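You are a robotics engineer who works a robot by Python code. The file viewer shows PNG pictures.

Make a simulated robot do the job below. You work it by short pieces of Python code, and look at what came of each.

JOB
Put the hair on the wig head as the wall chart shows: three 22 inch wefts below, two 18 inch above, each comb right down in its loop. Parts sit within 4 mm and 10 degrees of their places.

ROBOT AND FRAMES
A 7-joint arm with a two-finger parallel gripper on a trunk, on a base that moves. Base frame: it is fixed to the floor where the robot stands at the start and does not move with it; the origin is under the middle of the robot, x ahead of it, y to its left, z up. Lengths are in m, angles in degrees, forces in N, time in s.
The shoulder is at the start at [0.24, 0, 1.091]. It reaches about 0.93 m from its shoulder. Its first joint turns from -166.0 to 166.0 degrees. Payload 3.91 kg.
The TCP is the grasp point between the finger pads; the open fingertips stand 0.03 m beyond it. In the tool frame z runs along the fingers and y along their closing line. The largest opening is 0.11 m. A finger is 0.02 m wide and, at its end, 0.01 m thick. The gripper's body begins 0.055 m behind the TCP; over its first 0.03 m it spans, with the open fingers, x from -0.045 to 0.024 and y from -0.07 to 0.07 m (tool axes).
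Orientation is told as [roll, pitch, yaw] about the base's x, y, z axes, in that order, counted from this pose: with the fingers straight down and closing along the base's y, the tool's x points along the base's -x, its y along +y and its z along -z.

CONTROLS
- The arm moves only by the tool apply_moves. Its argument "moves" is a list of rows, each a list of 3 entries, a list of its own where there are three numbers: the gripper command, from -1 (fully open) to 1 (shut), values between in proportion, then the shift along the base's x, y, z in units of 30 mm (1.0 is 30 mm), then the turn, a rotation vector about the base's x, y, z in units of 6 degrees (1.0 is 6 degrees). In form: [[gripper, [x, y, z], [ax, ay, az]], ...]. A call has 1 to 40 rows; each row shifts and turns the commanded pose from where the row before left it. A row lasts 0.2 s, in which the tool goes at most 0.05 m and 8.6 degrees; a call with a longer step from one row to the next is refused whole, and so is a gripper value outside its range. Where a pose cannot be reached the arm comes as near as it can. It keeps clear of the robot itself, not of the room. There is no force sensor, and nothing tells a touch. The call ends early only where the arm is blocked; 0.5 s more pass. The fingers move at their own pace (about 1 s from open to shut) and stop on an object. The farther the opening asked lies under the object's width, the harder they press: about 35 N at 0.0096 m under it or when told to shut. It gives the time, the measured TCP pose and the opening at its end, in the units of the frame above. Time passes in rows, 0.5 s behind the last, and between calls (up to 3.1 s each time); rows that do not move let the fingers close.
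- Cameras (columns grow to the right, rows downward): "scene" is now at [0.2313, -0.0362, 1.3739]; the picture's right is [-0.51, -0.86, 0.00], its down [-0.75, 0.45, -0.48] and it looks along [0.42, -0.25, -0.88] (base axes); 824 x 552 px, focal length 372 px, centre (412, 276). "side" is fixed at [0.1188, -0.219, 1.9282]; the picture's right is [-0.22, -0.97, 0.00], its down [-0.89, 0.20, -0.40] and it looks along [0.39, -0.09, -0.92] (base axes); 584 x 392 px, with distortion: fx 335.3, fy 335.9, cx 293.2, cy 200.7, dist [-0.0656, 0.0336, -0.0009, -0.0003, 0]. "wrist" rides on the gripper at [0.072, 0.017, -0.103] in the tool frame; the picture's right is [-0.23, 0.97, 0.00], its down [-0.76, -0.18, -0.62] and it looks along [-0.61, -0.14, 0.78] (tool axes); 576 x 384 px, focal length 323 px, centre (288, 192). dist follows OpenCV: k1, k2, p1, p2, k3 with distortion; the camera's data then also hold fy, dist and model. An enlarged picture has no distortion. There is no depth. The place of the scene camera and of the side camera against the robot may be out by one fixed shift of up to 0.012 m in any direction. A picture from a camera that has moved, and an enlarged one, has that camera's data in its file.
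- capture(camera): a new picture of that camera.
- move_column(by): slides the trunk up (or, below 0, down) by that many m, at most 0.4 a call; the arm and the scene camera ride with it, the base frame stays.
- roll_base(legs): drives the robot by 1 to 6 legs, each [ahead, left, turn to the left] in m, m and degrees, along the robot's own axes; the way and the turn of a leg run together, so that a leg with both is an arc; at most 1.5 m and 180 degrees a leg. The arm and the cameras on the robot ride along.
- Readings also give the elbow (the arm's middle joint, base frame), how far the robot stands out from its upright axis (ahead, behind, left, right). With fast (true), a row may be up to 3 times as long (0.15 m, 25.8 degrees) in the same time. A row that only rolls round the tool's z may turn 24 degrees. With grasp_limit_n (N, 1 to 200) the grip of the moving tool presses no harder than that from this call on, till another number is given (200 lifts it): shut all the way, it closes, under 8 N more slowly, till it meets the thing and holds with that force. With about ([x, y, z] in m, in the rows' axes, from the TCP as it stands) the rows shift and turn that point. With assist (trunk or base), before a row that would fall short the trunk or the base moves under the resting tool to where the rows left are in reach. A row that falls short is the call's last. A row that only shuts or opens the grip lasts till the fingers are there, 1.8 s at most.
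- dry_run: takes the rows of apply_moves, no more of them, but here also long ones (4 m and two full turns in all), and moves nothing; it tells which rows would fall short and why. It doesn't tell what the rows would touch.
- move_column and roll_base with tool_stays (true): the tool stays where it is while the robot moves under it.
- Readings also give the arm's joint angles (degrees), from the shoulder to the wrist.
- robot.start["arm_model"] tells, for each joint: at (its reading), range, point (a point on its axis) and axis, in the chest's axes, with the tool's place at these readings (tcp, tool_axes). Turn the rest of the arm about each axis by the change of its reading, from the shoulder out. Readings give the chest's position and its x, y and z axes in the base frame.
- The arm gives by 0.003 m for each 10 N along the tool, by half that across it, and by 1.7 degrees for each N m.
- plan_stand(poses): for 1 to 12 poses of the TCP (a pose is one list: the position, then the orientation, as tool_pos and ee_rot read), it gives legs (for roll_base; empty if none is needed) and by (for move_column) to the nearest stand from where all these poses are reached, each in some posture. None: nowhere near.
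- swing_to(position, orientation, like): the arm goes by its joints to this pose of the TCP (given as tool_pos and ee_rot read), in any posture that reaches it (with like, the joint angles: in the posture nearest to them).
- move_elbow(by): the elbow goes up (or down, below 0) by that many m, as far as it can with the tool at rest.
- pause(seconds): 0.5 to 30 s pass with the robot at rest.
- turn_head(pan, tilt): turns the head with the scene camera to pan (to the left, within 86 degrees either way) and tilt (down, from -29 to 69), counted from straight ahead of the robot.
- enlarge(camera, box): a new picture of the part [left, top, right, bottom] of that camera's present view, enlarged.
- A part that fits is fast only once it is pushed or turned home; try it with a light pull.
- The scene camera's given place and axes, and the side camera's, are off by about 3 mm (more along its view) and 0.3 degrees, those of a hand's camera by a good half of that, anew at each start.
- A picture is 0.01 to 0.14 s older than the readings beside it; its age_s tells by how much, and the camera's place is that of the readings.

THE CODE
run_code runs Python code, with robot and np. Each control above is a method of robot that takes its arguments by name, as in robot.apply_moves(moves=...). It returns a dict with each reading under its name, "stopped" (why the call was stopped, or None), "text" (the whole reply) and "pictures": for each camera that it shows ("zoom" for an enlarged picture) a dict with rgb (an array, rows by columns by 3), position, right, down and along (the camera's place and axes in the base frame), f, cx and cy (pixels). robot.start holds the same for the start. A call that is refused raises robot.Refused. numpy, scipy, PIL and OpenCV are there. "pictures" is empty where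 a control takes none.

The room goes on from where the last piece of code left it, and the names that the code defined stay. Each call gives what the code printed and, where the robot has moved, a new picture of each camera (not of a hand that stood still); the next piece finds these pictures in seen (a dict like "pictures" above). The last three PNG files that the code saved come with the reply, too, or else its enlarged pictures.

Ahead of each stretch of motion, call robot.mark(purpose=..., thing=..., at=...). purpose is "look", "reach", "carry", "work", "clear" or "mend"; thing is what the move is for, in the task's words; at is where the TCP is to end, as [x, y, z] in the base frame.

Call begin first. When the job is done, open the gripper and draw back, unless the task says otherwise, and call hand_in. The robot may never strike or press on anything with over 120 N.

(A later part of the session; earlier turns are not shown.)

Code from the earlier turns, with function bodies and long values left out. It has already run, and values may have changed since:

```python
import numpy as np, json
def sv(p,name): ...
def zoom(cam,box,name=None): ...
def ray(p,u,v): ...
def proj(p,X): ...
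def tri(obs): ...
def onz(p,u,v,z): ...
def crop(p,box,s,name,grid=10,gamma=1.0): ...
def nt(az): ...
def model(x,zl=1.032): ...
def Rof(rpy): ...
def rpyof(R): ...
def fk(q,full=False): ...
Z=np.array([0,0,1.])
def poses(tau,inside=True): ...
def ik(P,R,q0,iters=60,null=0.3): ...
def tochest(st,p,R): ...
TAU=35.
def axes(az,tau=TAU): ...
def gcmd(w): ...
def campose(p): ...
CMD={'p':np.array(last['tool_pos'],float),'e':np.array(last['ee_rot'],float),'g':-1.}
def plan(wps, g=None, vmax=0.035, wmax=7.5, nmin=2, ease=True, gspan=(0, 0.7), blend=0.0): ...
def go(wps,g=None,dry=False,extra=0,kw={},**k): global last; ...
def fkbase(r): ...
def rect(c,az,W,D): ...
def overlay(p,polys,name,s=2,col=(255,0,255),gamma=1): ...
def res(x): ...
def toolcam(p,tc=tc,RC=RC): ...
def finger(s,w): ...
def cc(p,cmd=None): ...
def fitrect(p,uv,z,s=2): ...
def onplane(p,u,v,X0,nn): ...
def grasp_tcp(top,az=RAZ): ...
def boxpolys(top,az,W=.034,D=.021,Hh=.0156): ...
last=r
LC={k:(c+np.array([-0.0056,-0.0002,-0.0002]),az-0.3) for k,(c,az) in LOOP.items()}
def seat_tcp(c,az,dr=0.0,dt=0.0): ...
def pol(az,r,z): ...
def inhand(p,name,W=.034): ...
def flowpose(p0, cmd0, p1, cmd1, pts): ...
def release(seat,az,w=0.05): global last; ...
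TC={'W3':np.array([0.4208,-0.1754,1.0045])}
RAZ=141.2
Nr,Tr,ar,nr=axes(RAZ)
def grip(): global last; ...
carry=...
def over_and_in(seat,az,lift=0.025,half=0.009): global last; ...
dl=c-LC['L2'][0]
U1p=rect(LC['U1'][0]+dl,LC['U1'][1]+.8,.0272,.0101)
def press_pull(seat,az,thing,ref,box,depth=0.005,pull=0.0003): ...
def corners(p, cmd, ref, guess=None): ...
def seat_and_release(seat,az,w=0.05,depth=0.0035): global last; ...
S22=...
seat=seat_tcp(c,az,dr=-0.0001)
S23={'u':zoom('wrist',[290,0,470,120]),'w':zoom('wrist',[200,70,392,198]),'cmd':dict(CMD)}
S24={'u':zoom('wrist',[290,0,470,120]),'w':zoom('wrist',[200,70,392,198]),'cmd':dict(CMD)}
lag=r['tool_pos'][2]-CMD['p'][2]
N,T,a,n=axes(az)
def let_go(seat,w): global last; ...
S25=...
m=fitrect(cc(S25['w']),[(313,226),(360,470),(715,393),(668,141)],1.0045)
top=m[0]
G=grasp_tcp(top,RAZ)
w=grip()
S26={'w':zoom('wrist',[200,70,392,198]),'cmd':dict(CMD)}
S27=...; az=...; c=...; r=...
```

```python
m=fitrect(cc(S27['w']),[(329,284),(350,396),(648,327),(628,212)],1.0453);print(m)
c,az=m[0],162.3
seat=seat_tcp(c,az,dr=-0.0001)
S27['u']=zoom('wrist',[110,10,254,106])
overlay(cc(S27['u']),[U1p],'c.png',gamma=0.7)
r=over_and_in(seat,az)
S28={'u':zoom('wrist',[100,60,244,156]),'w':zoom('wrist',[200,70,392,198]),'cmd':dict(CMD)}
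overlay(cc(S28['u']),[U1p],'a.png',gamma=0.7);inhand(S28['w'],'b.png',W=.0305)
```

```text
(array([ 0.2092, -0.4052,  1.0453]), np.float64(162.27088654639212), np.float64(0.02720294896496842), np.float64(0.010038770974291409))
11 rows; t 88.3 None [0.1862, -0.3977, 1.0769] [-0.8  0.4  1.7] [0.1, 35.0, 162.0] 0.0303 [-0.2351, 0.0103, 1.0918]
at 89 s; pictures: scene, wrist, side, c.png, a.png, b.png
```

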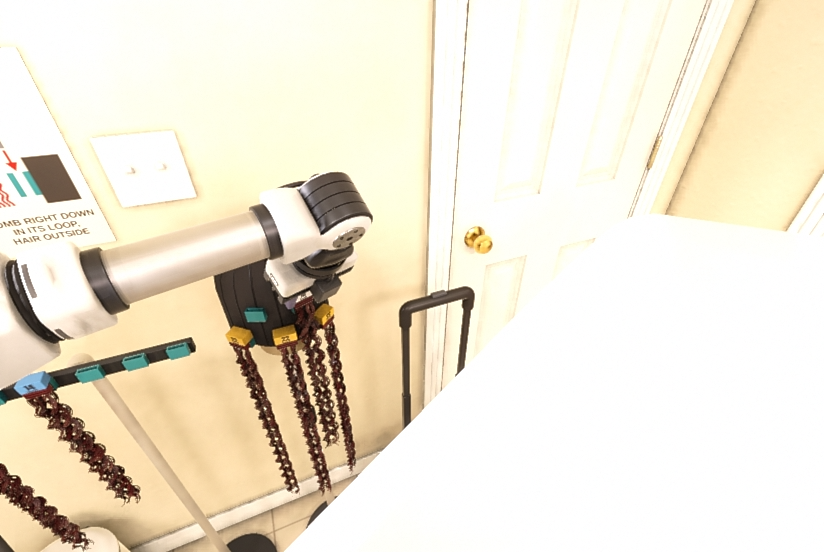

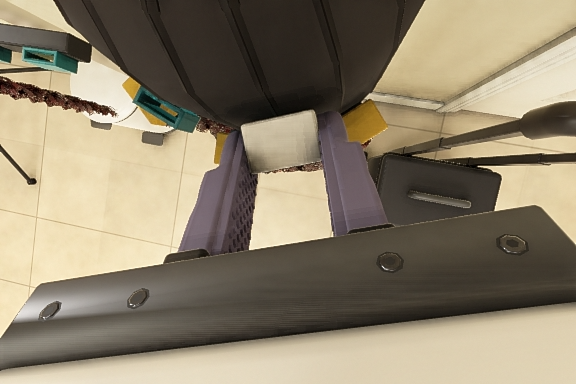

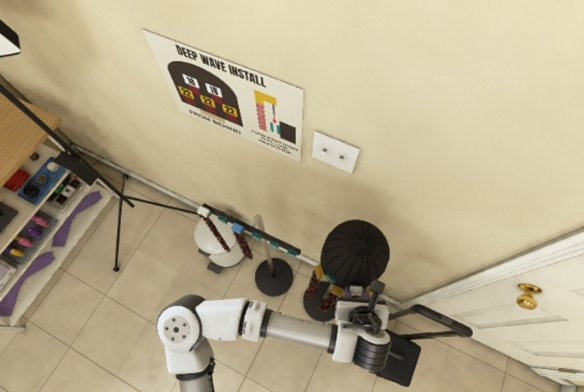

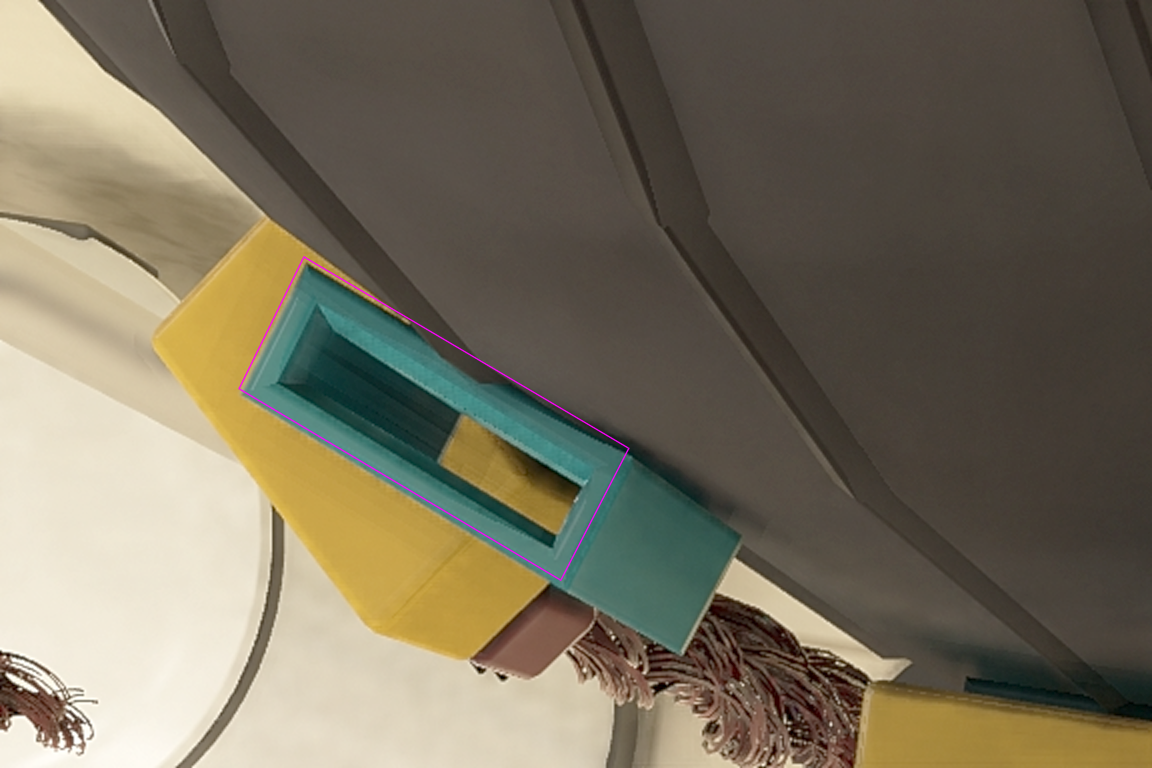

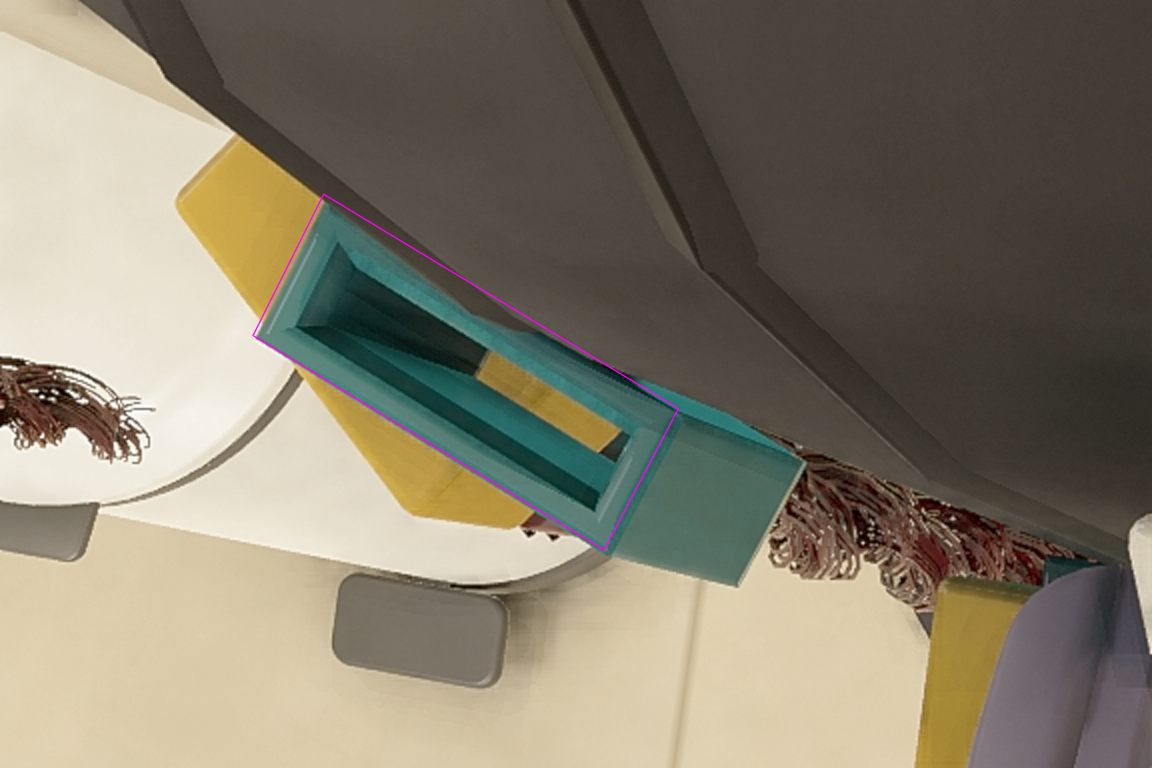

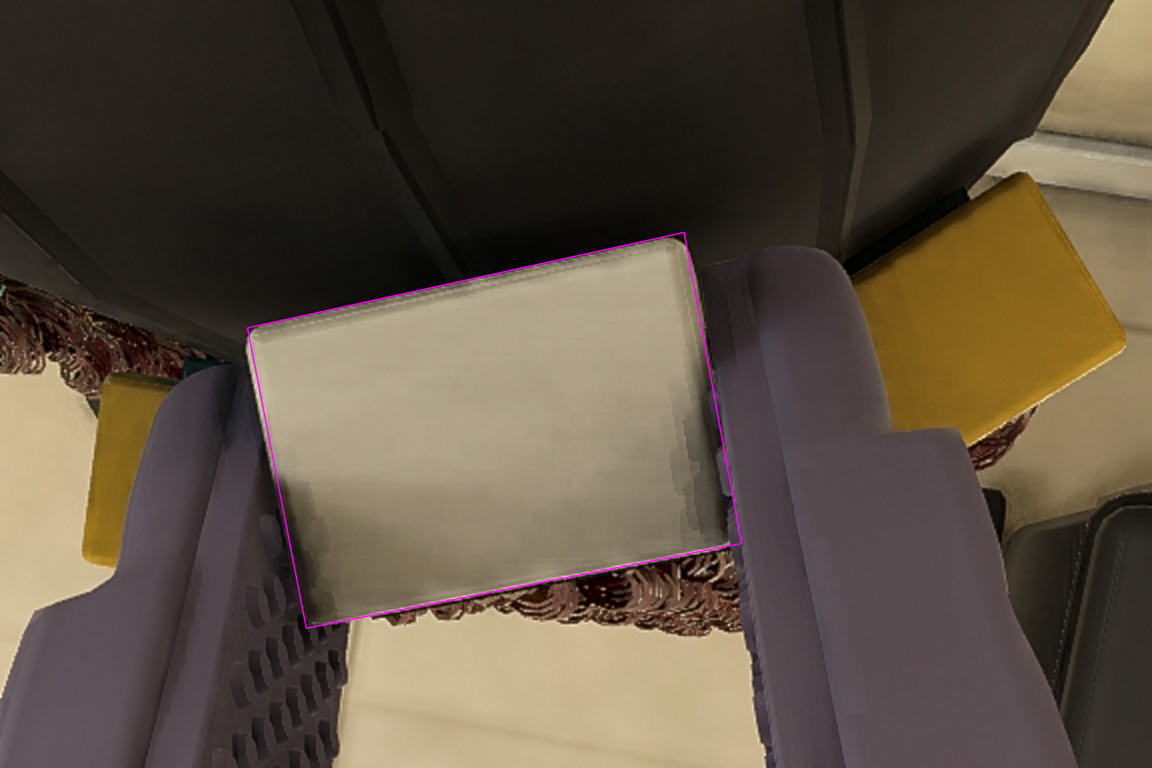

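```python
robot.mark(purpose='work',thing='18 inch weft: comb right down in its loop',at=seat.tolist())
r=go([(seat-0.0045*Z,[0,TAU,az])],vmax=0.005,extra=1)
S29={'u':zoom('wrist',[90,50,234,146]),'w':zoom('wrist',[200,70,392,198]),'cmd':dict(CMD)}
lag=r['tool_pos'][2]-CMD['p'][2];print('lag',lag,corners(S29['u'],S29['cmd'],U1p))
inhand(S29['w'],'a.png',W=.0305)
N,T,a,n=axes(az)
if lag<0.006:
    robot.mark(purpose='clear',thing='18 inch weft',at=(seat-0.055*a).tolist())
    let_go(seat,0.048)
    TC['W0']=TC['W1']-0.058*Tr
    pre=grasp_tcp(TC['W0'],RAZ)-0.04*ar
    if last['opening']>0.044:
        robot.mark(purpose='reach',thing='second 18 inch weft',at=grasp_tcp(TC['W0'],RAZ).tolist())
        r=go([(seat-0.045*a+0.015*N,[0,TAU,az]),(pol(135,0.19,1.105),[0,TAU,153]),(pre+0.012*Nr+0.012*Z+0.06*Tr,[0,TAU,RAZ]),(pre,[0,TAU,RAZ])],vmax=0.037,blend=0.03,extra=1)
        S30={'w':zoom('wrist',[200,50,392,178]),'cmd':dict(CMD)}
        overlay(cc(S30['w']),[rect(TC['W0'],RAZ,.0305,.021)],'b.png')
        S30['s']=zoom('scene',[215,270,353,362],'c.png')
```

```text
7 rows; t 91.4 stopped None | pos [0.1864, -0.3969, 1.0655] err mm [-0.6  1.2  3.8] rot [0.3, 35.5, 162.1] open 0.0303 q [-15.7, 109.6, 79.3, 117.7, 103.0, 94.3, -96.4] chest [-0.2354, 0.0106, 1.092]
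lag 0.0038039933402642667 3.8
open 0.0482 None
20 rows; t 96.9 stopped None | pos [0.4975, -0.0175, 1.0409] err mm [-0.6 -0.2 -1.3] rot [-0.3, 35.0, 140.9] open 0.0482 q [-60.4, 86.2, 67.0, 89.5, 94.7, 78.0, -0.2] chest [-0.2347, 0.011, 1.0838]
at 98 s; pictures: scene, wrist, side, a.png, b.png, c.png
```

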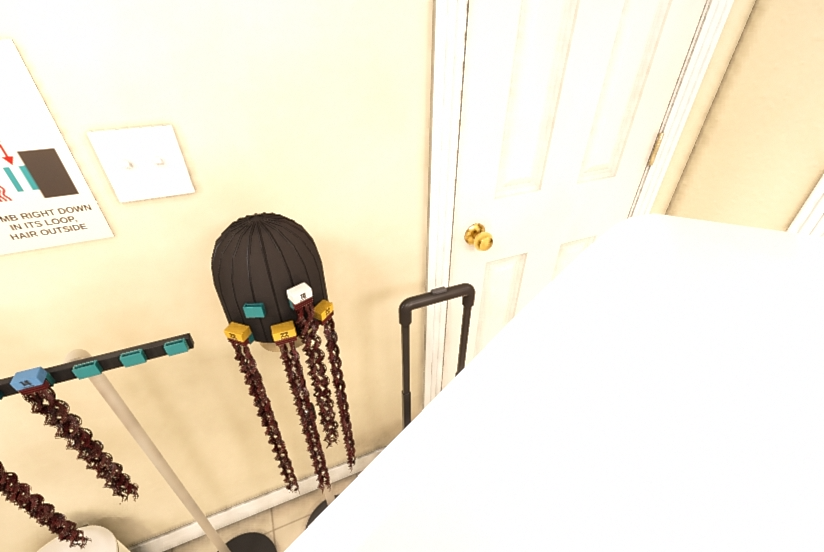

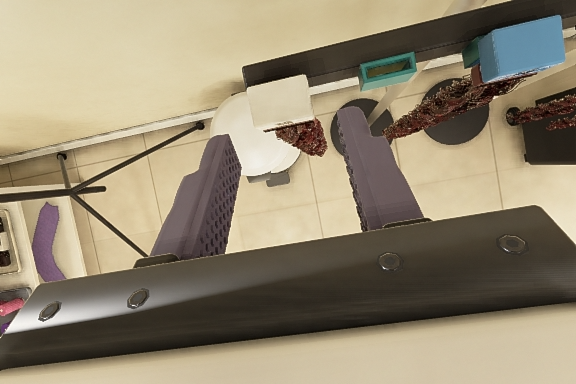

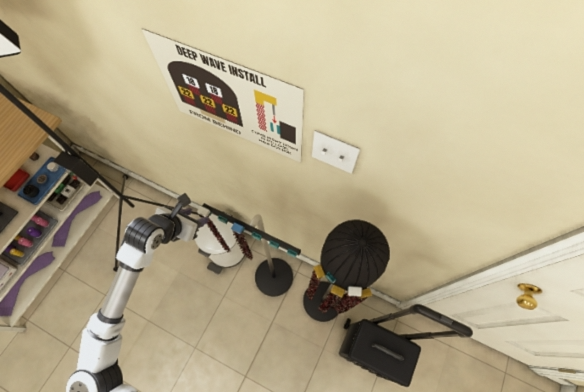

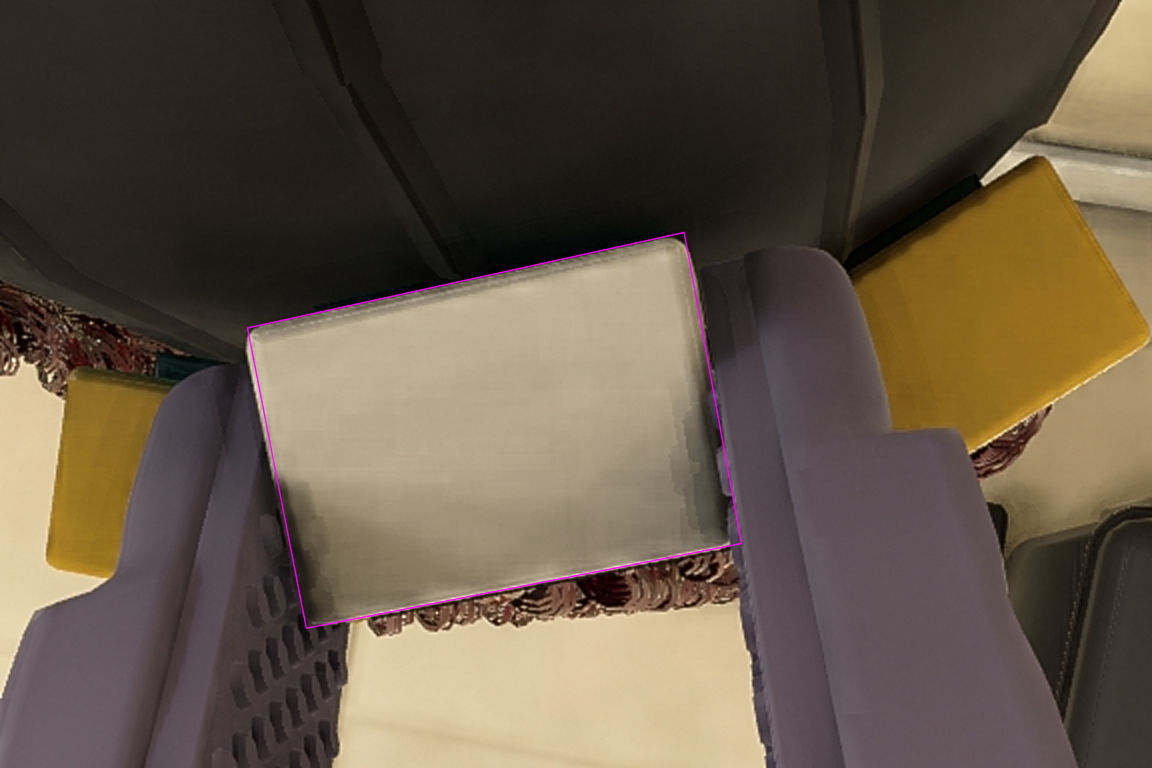

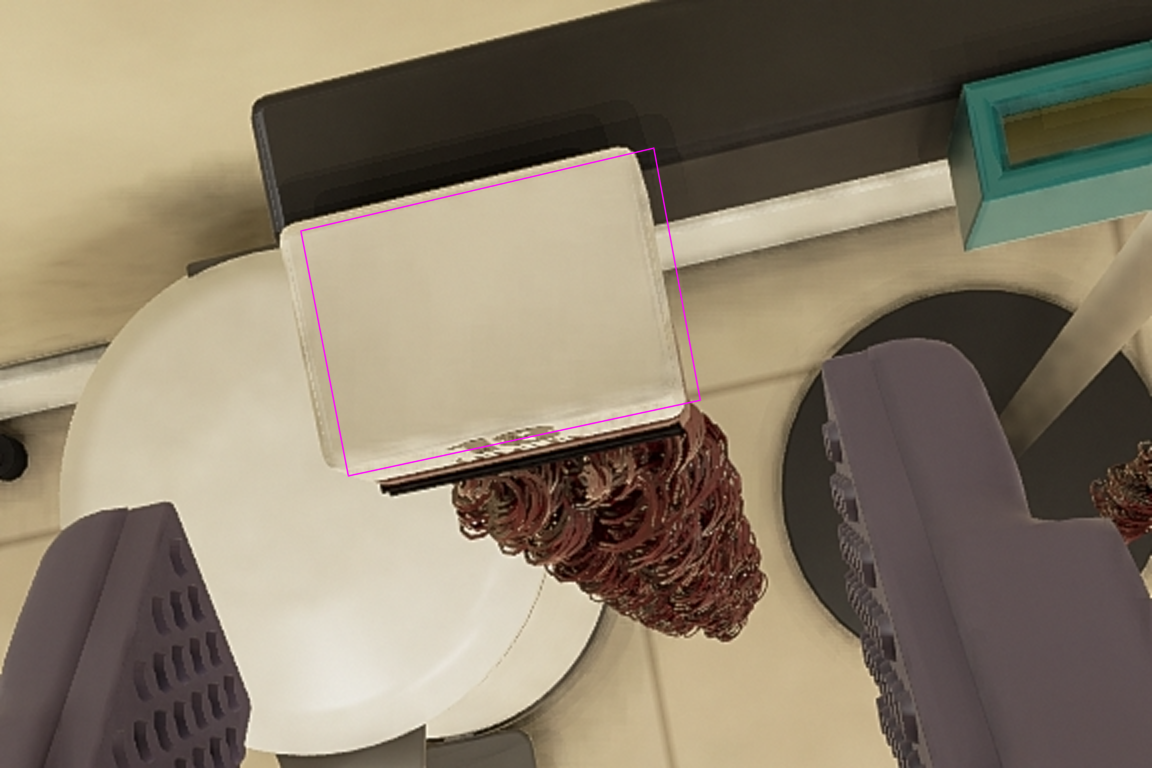

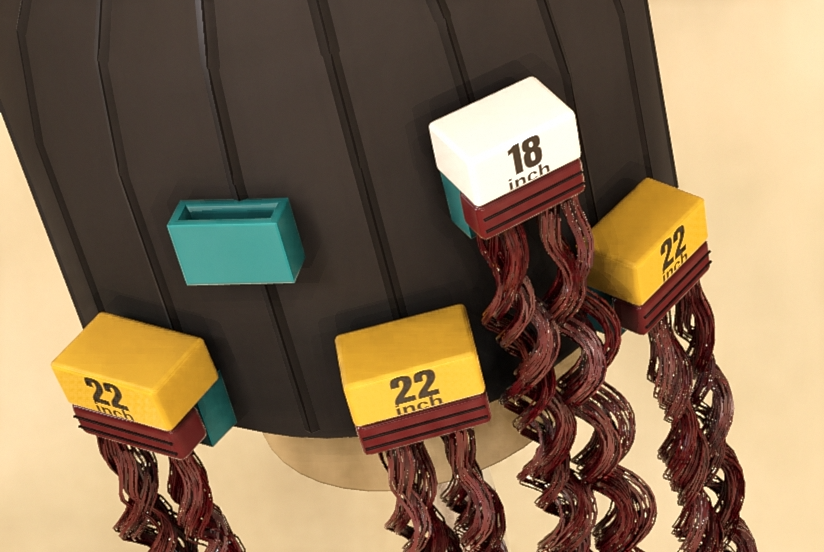

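```python
S30b={'w':zoom('wrist',[200,50,392,178])}
m=fitrect(cc(S30['w']),[(278,229),(327,472),(684,394),(635,144)],1.0045);print(m)
overlay(cc(S30b['w']),[rect(m[0],RAZ,.0305,.021)],'a.png')
top=m[0];G=grasp_tcp(top,RAZ)
r=go([(G,[0,TAU,RAZ])],vmax=0.015,extra=1)
S31={'w':zoom('wrist',[200,70,392,198]),'cmd':dict(CMD)};inhand(S31['w'],'b.png',W=.0305)
```

```text
(array([ 0.5291, -0.0403,  1.0045]), np.float64(141.34980662721858), np.float64(0.030993381442497046), np.float64(0.020896557454661274))
7 rows; t 100.2 stopped None | pos [0.5172, -0.0308, 1.0098] err mm [-0.2  0.1  0.4] rot [-0.3, 35.0, 140.9] open 0.0482 q [-57.8, 84.3, 69.5, 86.6, 97.1, 75.0, 0.7] chest [-0.2348, 0.011, 1.0838]
at 100 s; pictures: scene, wrist, side, a.png, b.png
```

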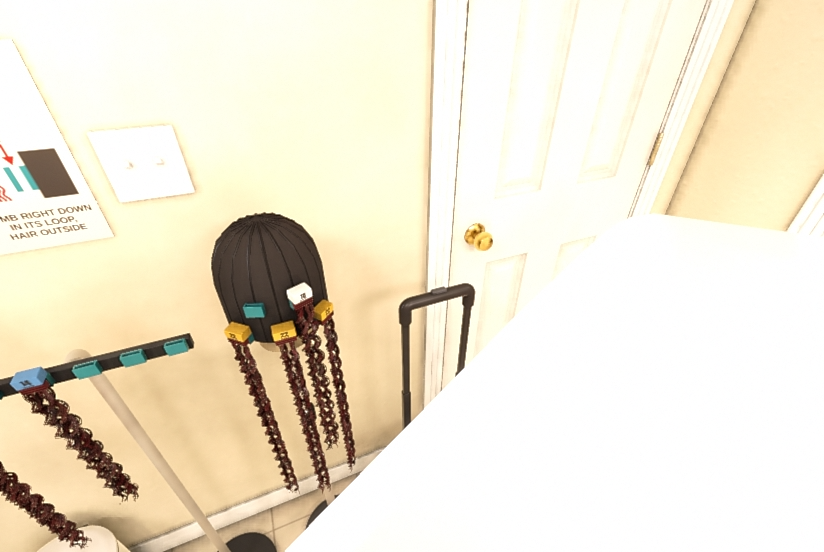

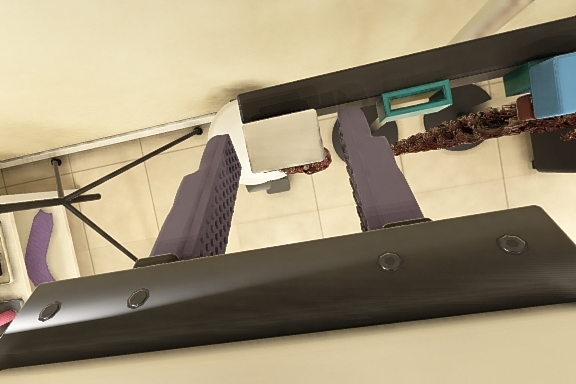

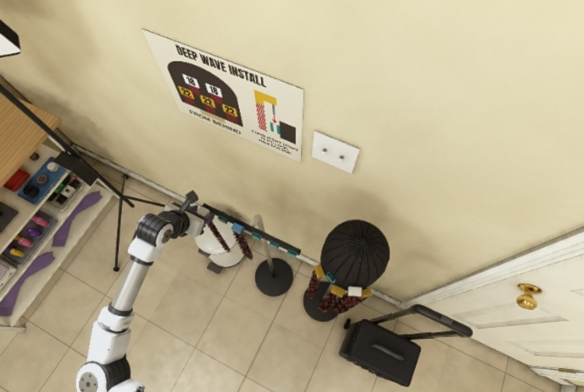

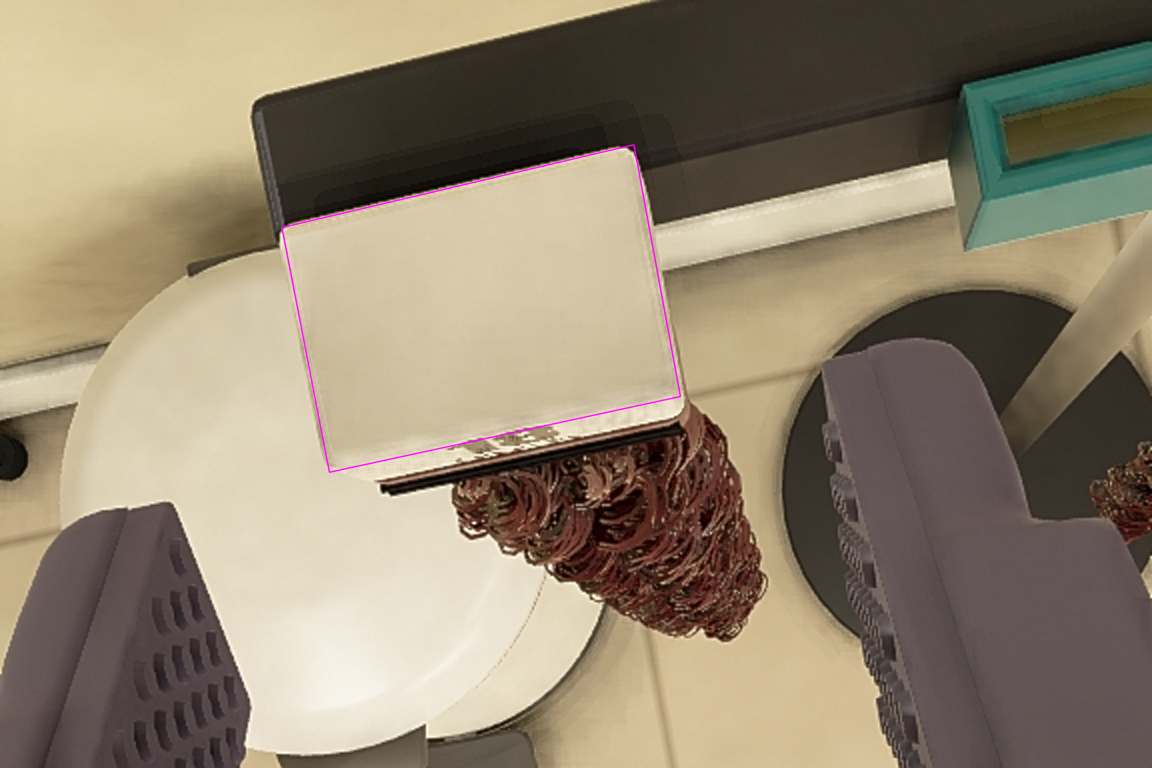

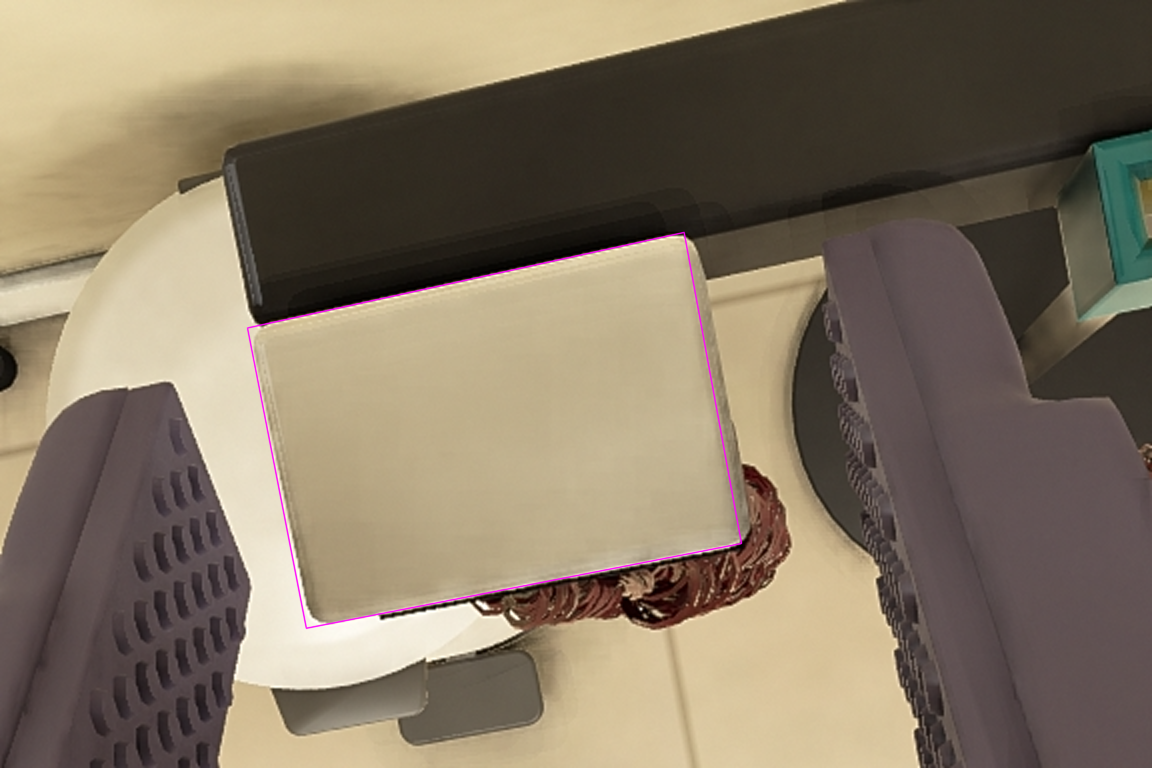

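```python
G=G+0.0004*Tr
r=robot.apply_moves(moves=[[gcmd(0.04),(0.0004*Tr/0.03).tolist(),[0,0,0]],[1,[0,0,0],[0,0,0]]]);last=r;CMD.update(p=G.copy(),g=1.);w=r['opening'];print(w)
S32={'w':zoom('wrist',[200,70,392,198]),'cmd':dict(CMD)};inhand(S32['w'],'a.png',W=.0305)
if 0.027<w<0.033:
    c,az=LC['U1'][0]+dl,120.5;N,T=nt(az)
    so=seat_tcp(c,az)+0.026*Z+0.028*N
    robot.mark(purpose='carry',thing='second 18 inch weft',at=seat_tcp(c,az).tolist())
    r=carry(G,[(G+0.04*Z+0.002*Nr,[0,TAU,RAZ]),(G+0.05*Z+0.07*Nr+0.015*Tr,[0,TAU,RAZ-2]),(pol(114,0.2,1.093),[0,TAU,az+2]),(so,[0,TAU,az])],vmax=0.026,blend=0.04)
    if r:
        S33={'w':zoom('wrist',[200,30,392,158]),'h':zoom('wrist',[200,70,392,198]),'full':seen['wrist'],'cmd':dict(CMD)}
        overlay(cc(S33['w']),[rect(c,az,.0272,.0101)],'b.png',gamma=0.7);inhand(S33['h'],'c.png',W=.0305)
```

```text
0.0302
27 rows; t 106.8 None [0.2252, -0.3081, 1.0938] [-0.3  1.1  1.6] [-0.1, 34.9, 120.5] 0.0301 [-41.1, 97.9, 64.8, 123.6, 90.7, 78.6, -38.7] [-0.2349, 0.0098, 1.0865]
at 108 s; pictures: scene, wrist, side, a.png, b.png, c.png
```

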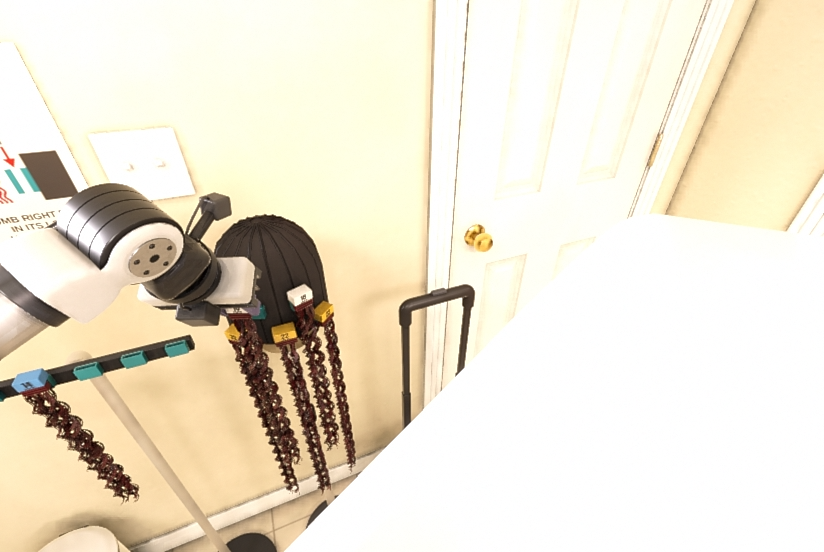

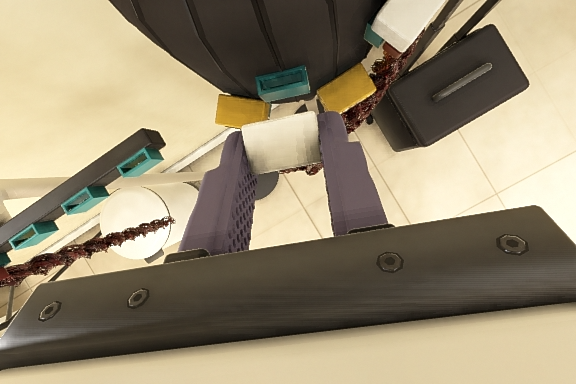

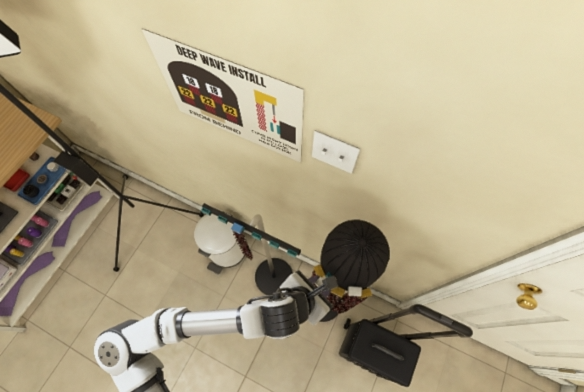

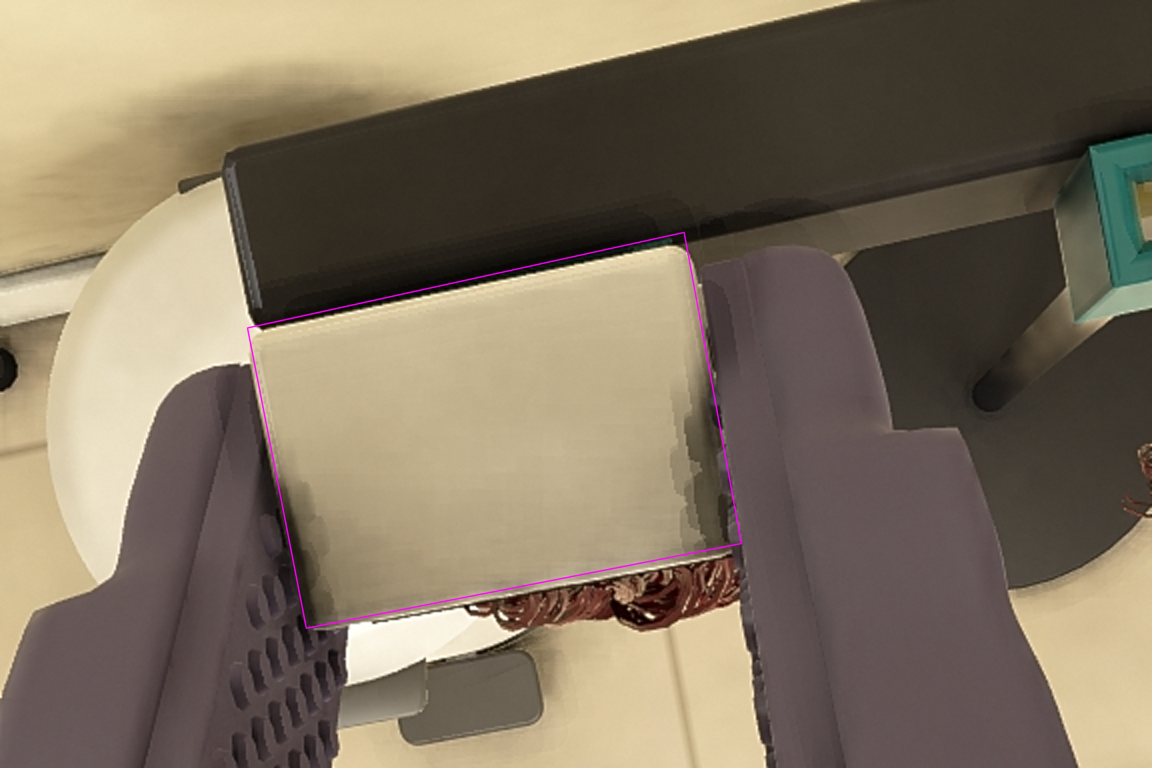

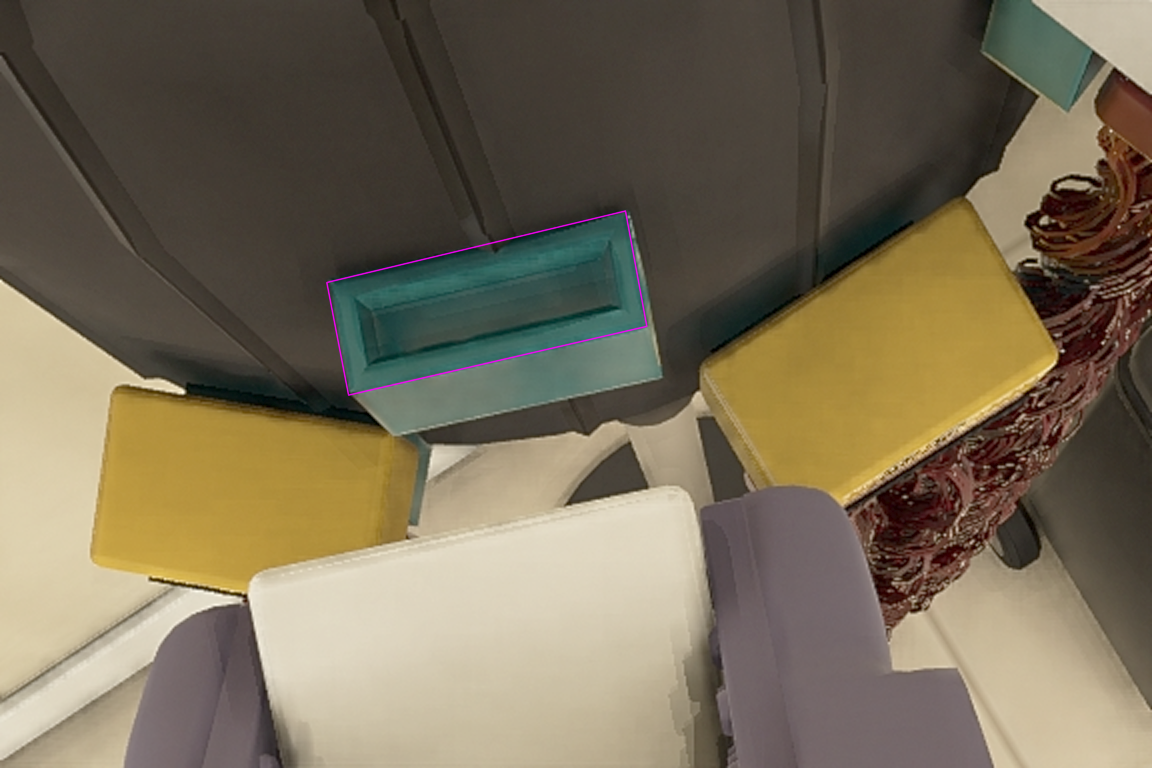

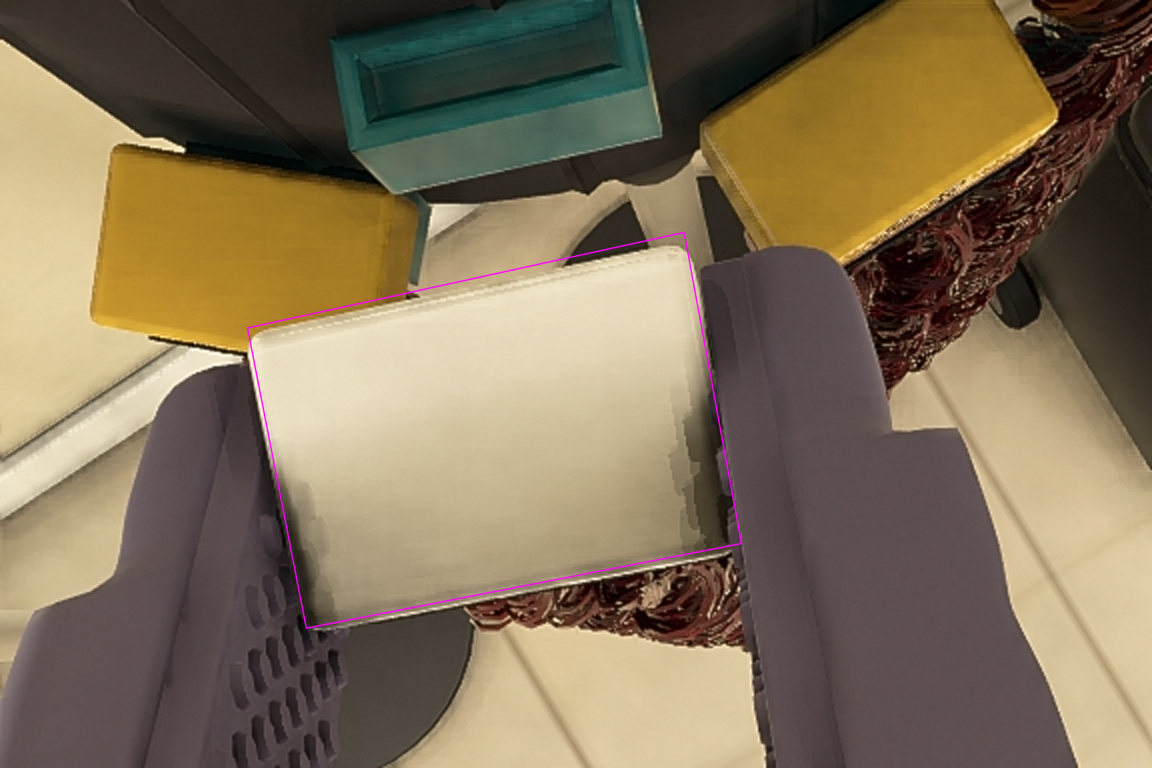

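```python
m=fitrect(cc(S33['w']),[(330,282),(351,393),(649,326),(629,211)],1.0453);print(m)
c,az=m[0],120.3
seat=seat_tcp(c,az,dr=-0.0003)
r=over_and_in(seat,az)
S34={'w':zoom('wrist',[200,70,392,198]),'cmd':dict(CMD)}
inhand(S34['w'],'a.png',W=.0305)
S34['s']=zoom('scene',[200,255,338,347],'b.png')
```

```text
(array([ 0.2513, -0.3536,  1.0453]), np.float64(120.29612717340305), np.float64(0.027172118969186282), np.float64(0.00999408832209957))
11 rows; t 111.4 None [0.2393, -0.3329, 1.0766] [-0.4  0.7  1.4] [0.0, 34.9, 120.1] 0.0301 [-0.2339, 0.0106, 1.0821]
at 112 s; pictures: scene, wrist, side, a.png, b.png
```

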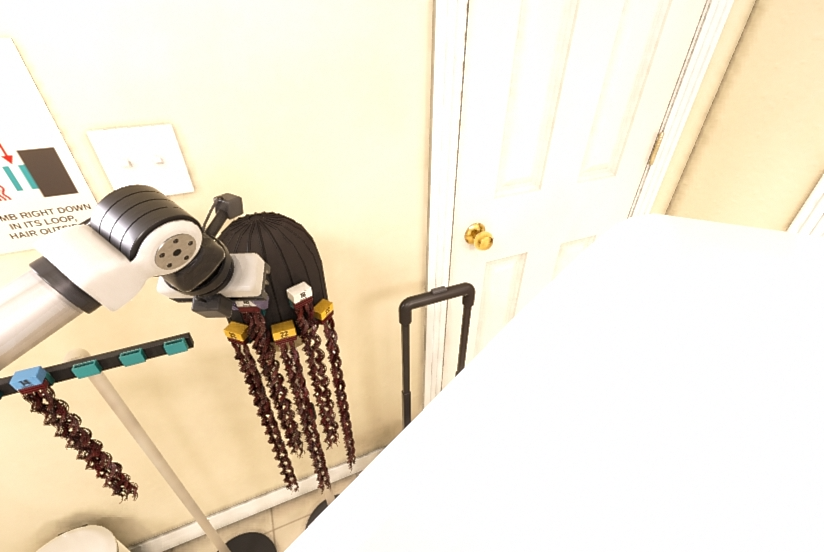

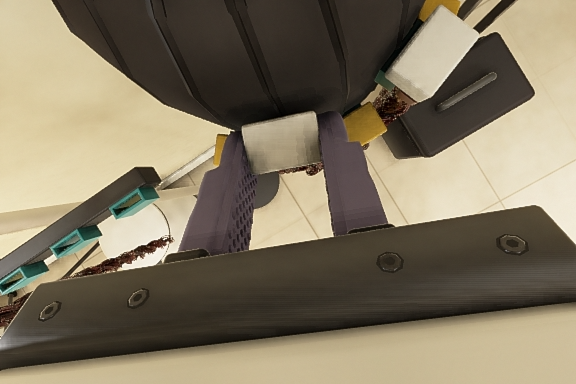

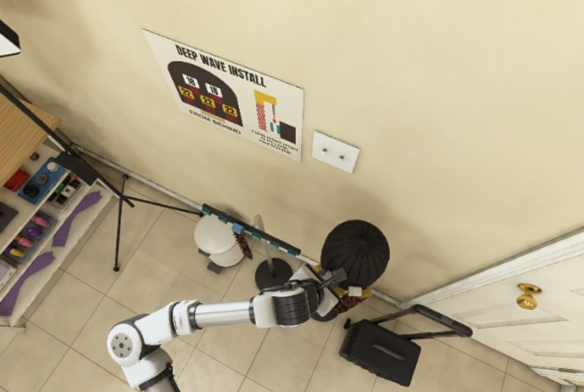

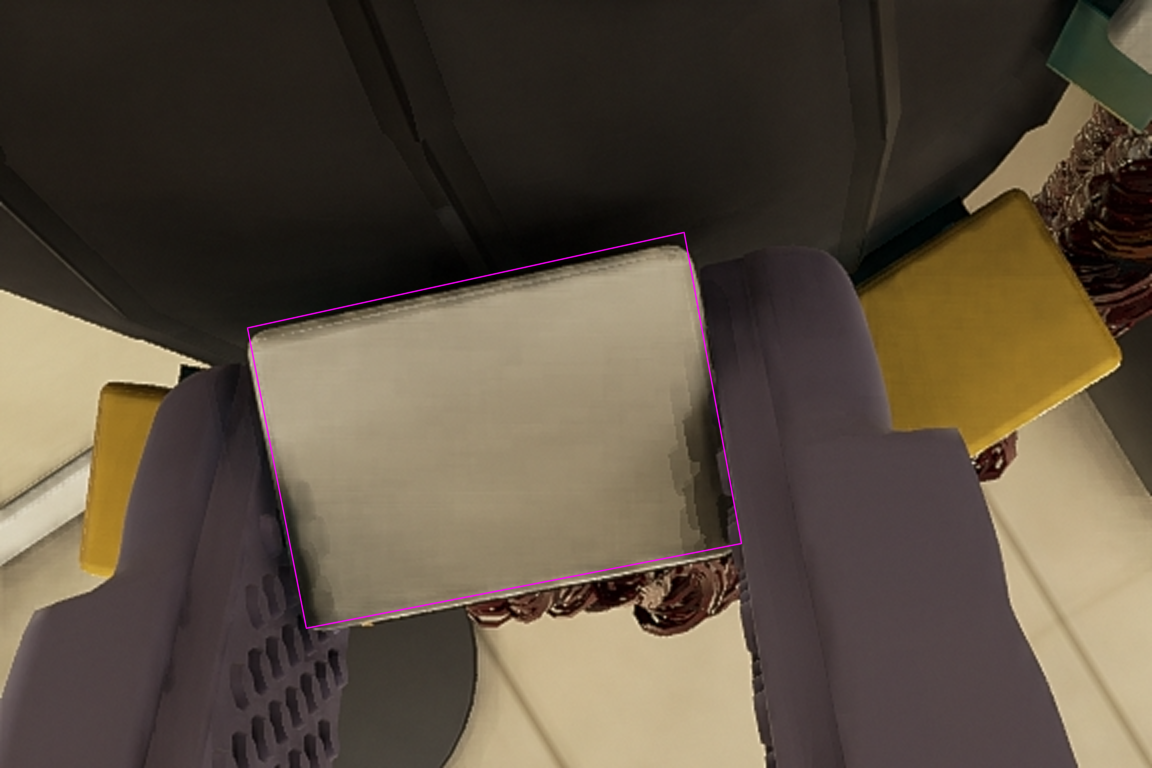

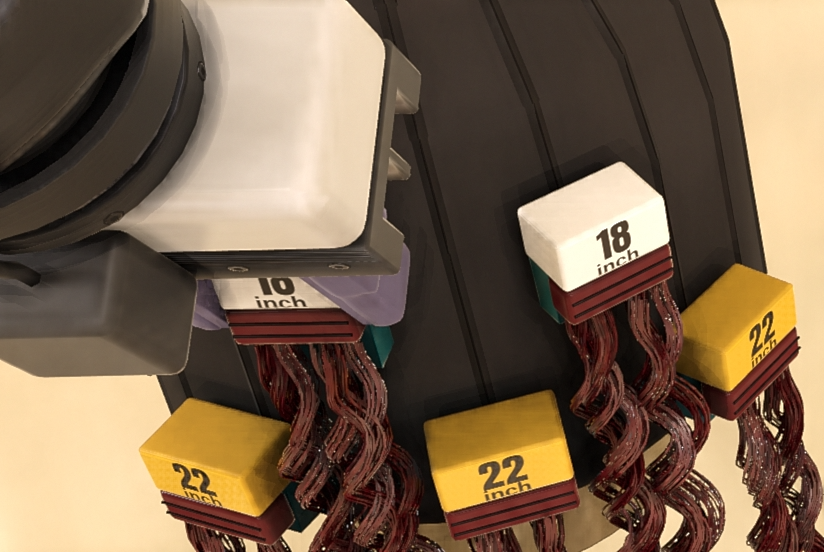

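```python
robot.mark(purpose='work',thing='second 18 inch weft: comb right down in its loop',at=seat.tolist())
r=go([(seat-0.0045*Z,[0,TAU,az])],vmax=0.005,extra=1)
S35={'w':zoom('wrist',[200,70,392,198]),'cmd':dict(CMD)}
lag=r['tool_pos'][2]-CMD['p'][2];print('lag',lag)
inhand(S35['w'],'a.png',W=.0305)
N,T,a,n=axes(az)
if lag<0.006:
    end=seat+0.13*N+0.085*Z-0.03*T
    robot.mark(purpose='clear',thing='wig head',at=end.tolist())
    let_go(seat,0.048)
    if last['opening']>0.044:
        r=go([(seat-0.05*a,[0,TAU,az]),(end,[0,TAU,az])],g=-1,gspan=(0.45,1.0),vmax=0.028,blend=0.025,extra=2)
        S36={'s':zoom('scene',[205,262,343,354],'b.png'),'side':zoom('side',[305,255,385,309],'c.png')}
```

```text
7 rows; t 113.3 stopped None | pos [0.2403, -0.3345, 1.0664] err mm [ 0.6 -0.9  4.7] rot [0.3, 35.1, 120.2] open 0.0301 q [-37.8, 96.4, 69.1, 121.0, 94.8, 76.3, -38.4] chest [-0.2341, 0.0107, 1.0822]
lag 0.00470399334026439
open 0.0481 None
11 rows; t 117.1 stopped None | pos [0.2008, -0.2062, 1.1523] err mm [0.8 0.  1.1] rot [-0.1, 34.9, 120.1] open 0.1098 q [-55.0, 96.9, 49.7, 128.3, 76.5, 86.1, -31.7] chest [-0.2339, 0.0106, 1.0821]
at 118 s; pictures: scene, wrist, side, a.png, b.png, c.png
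```

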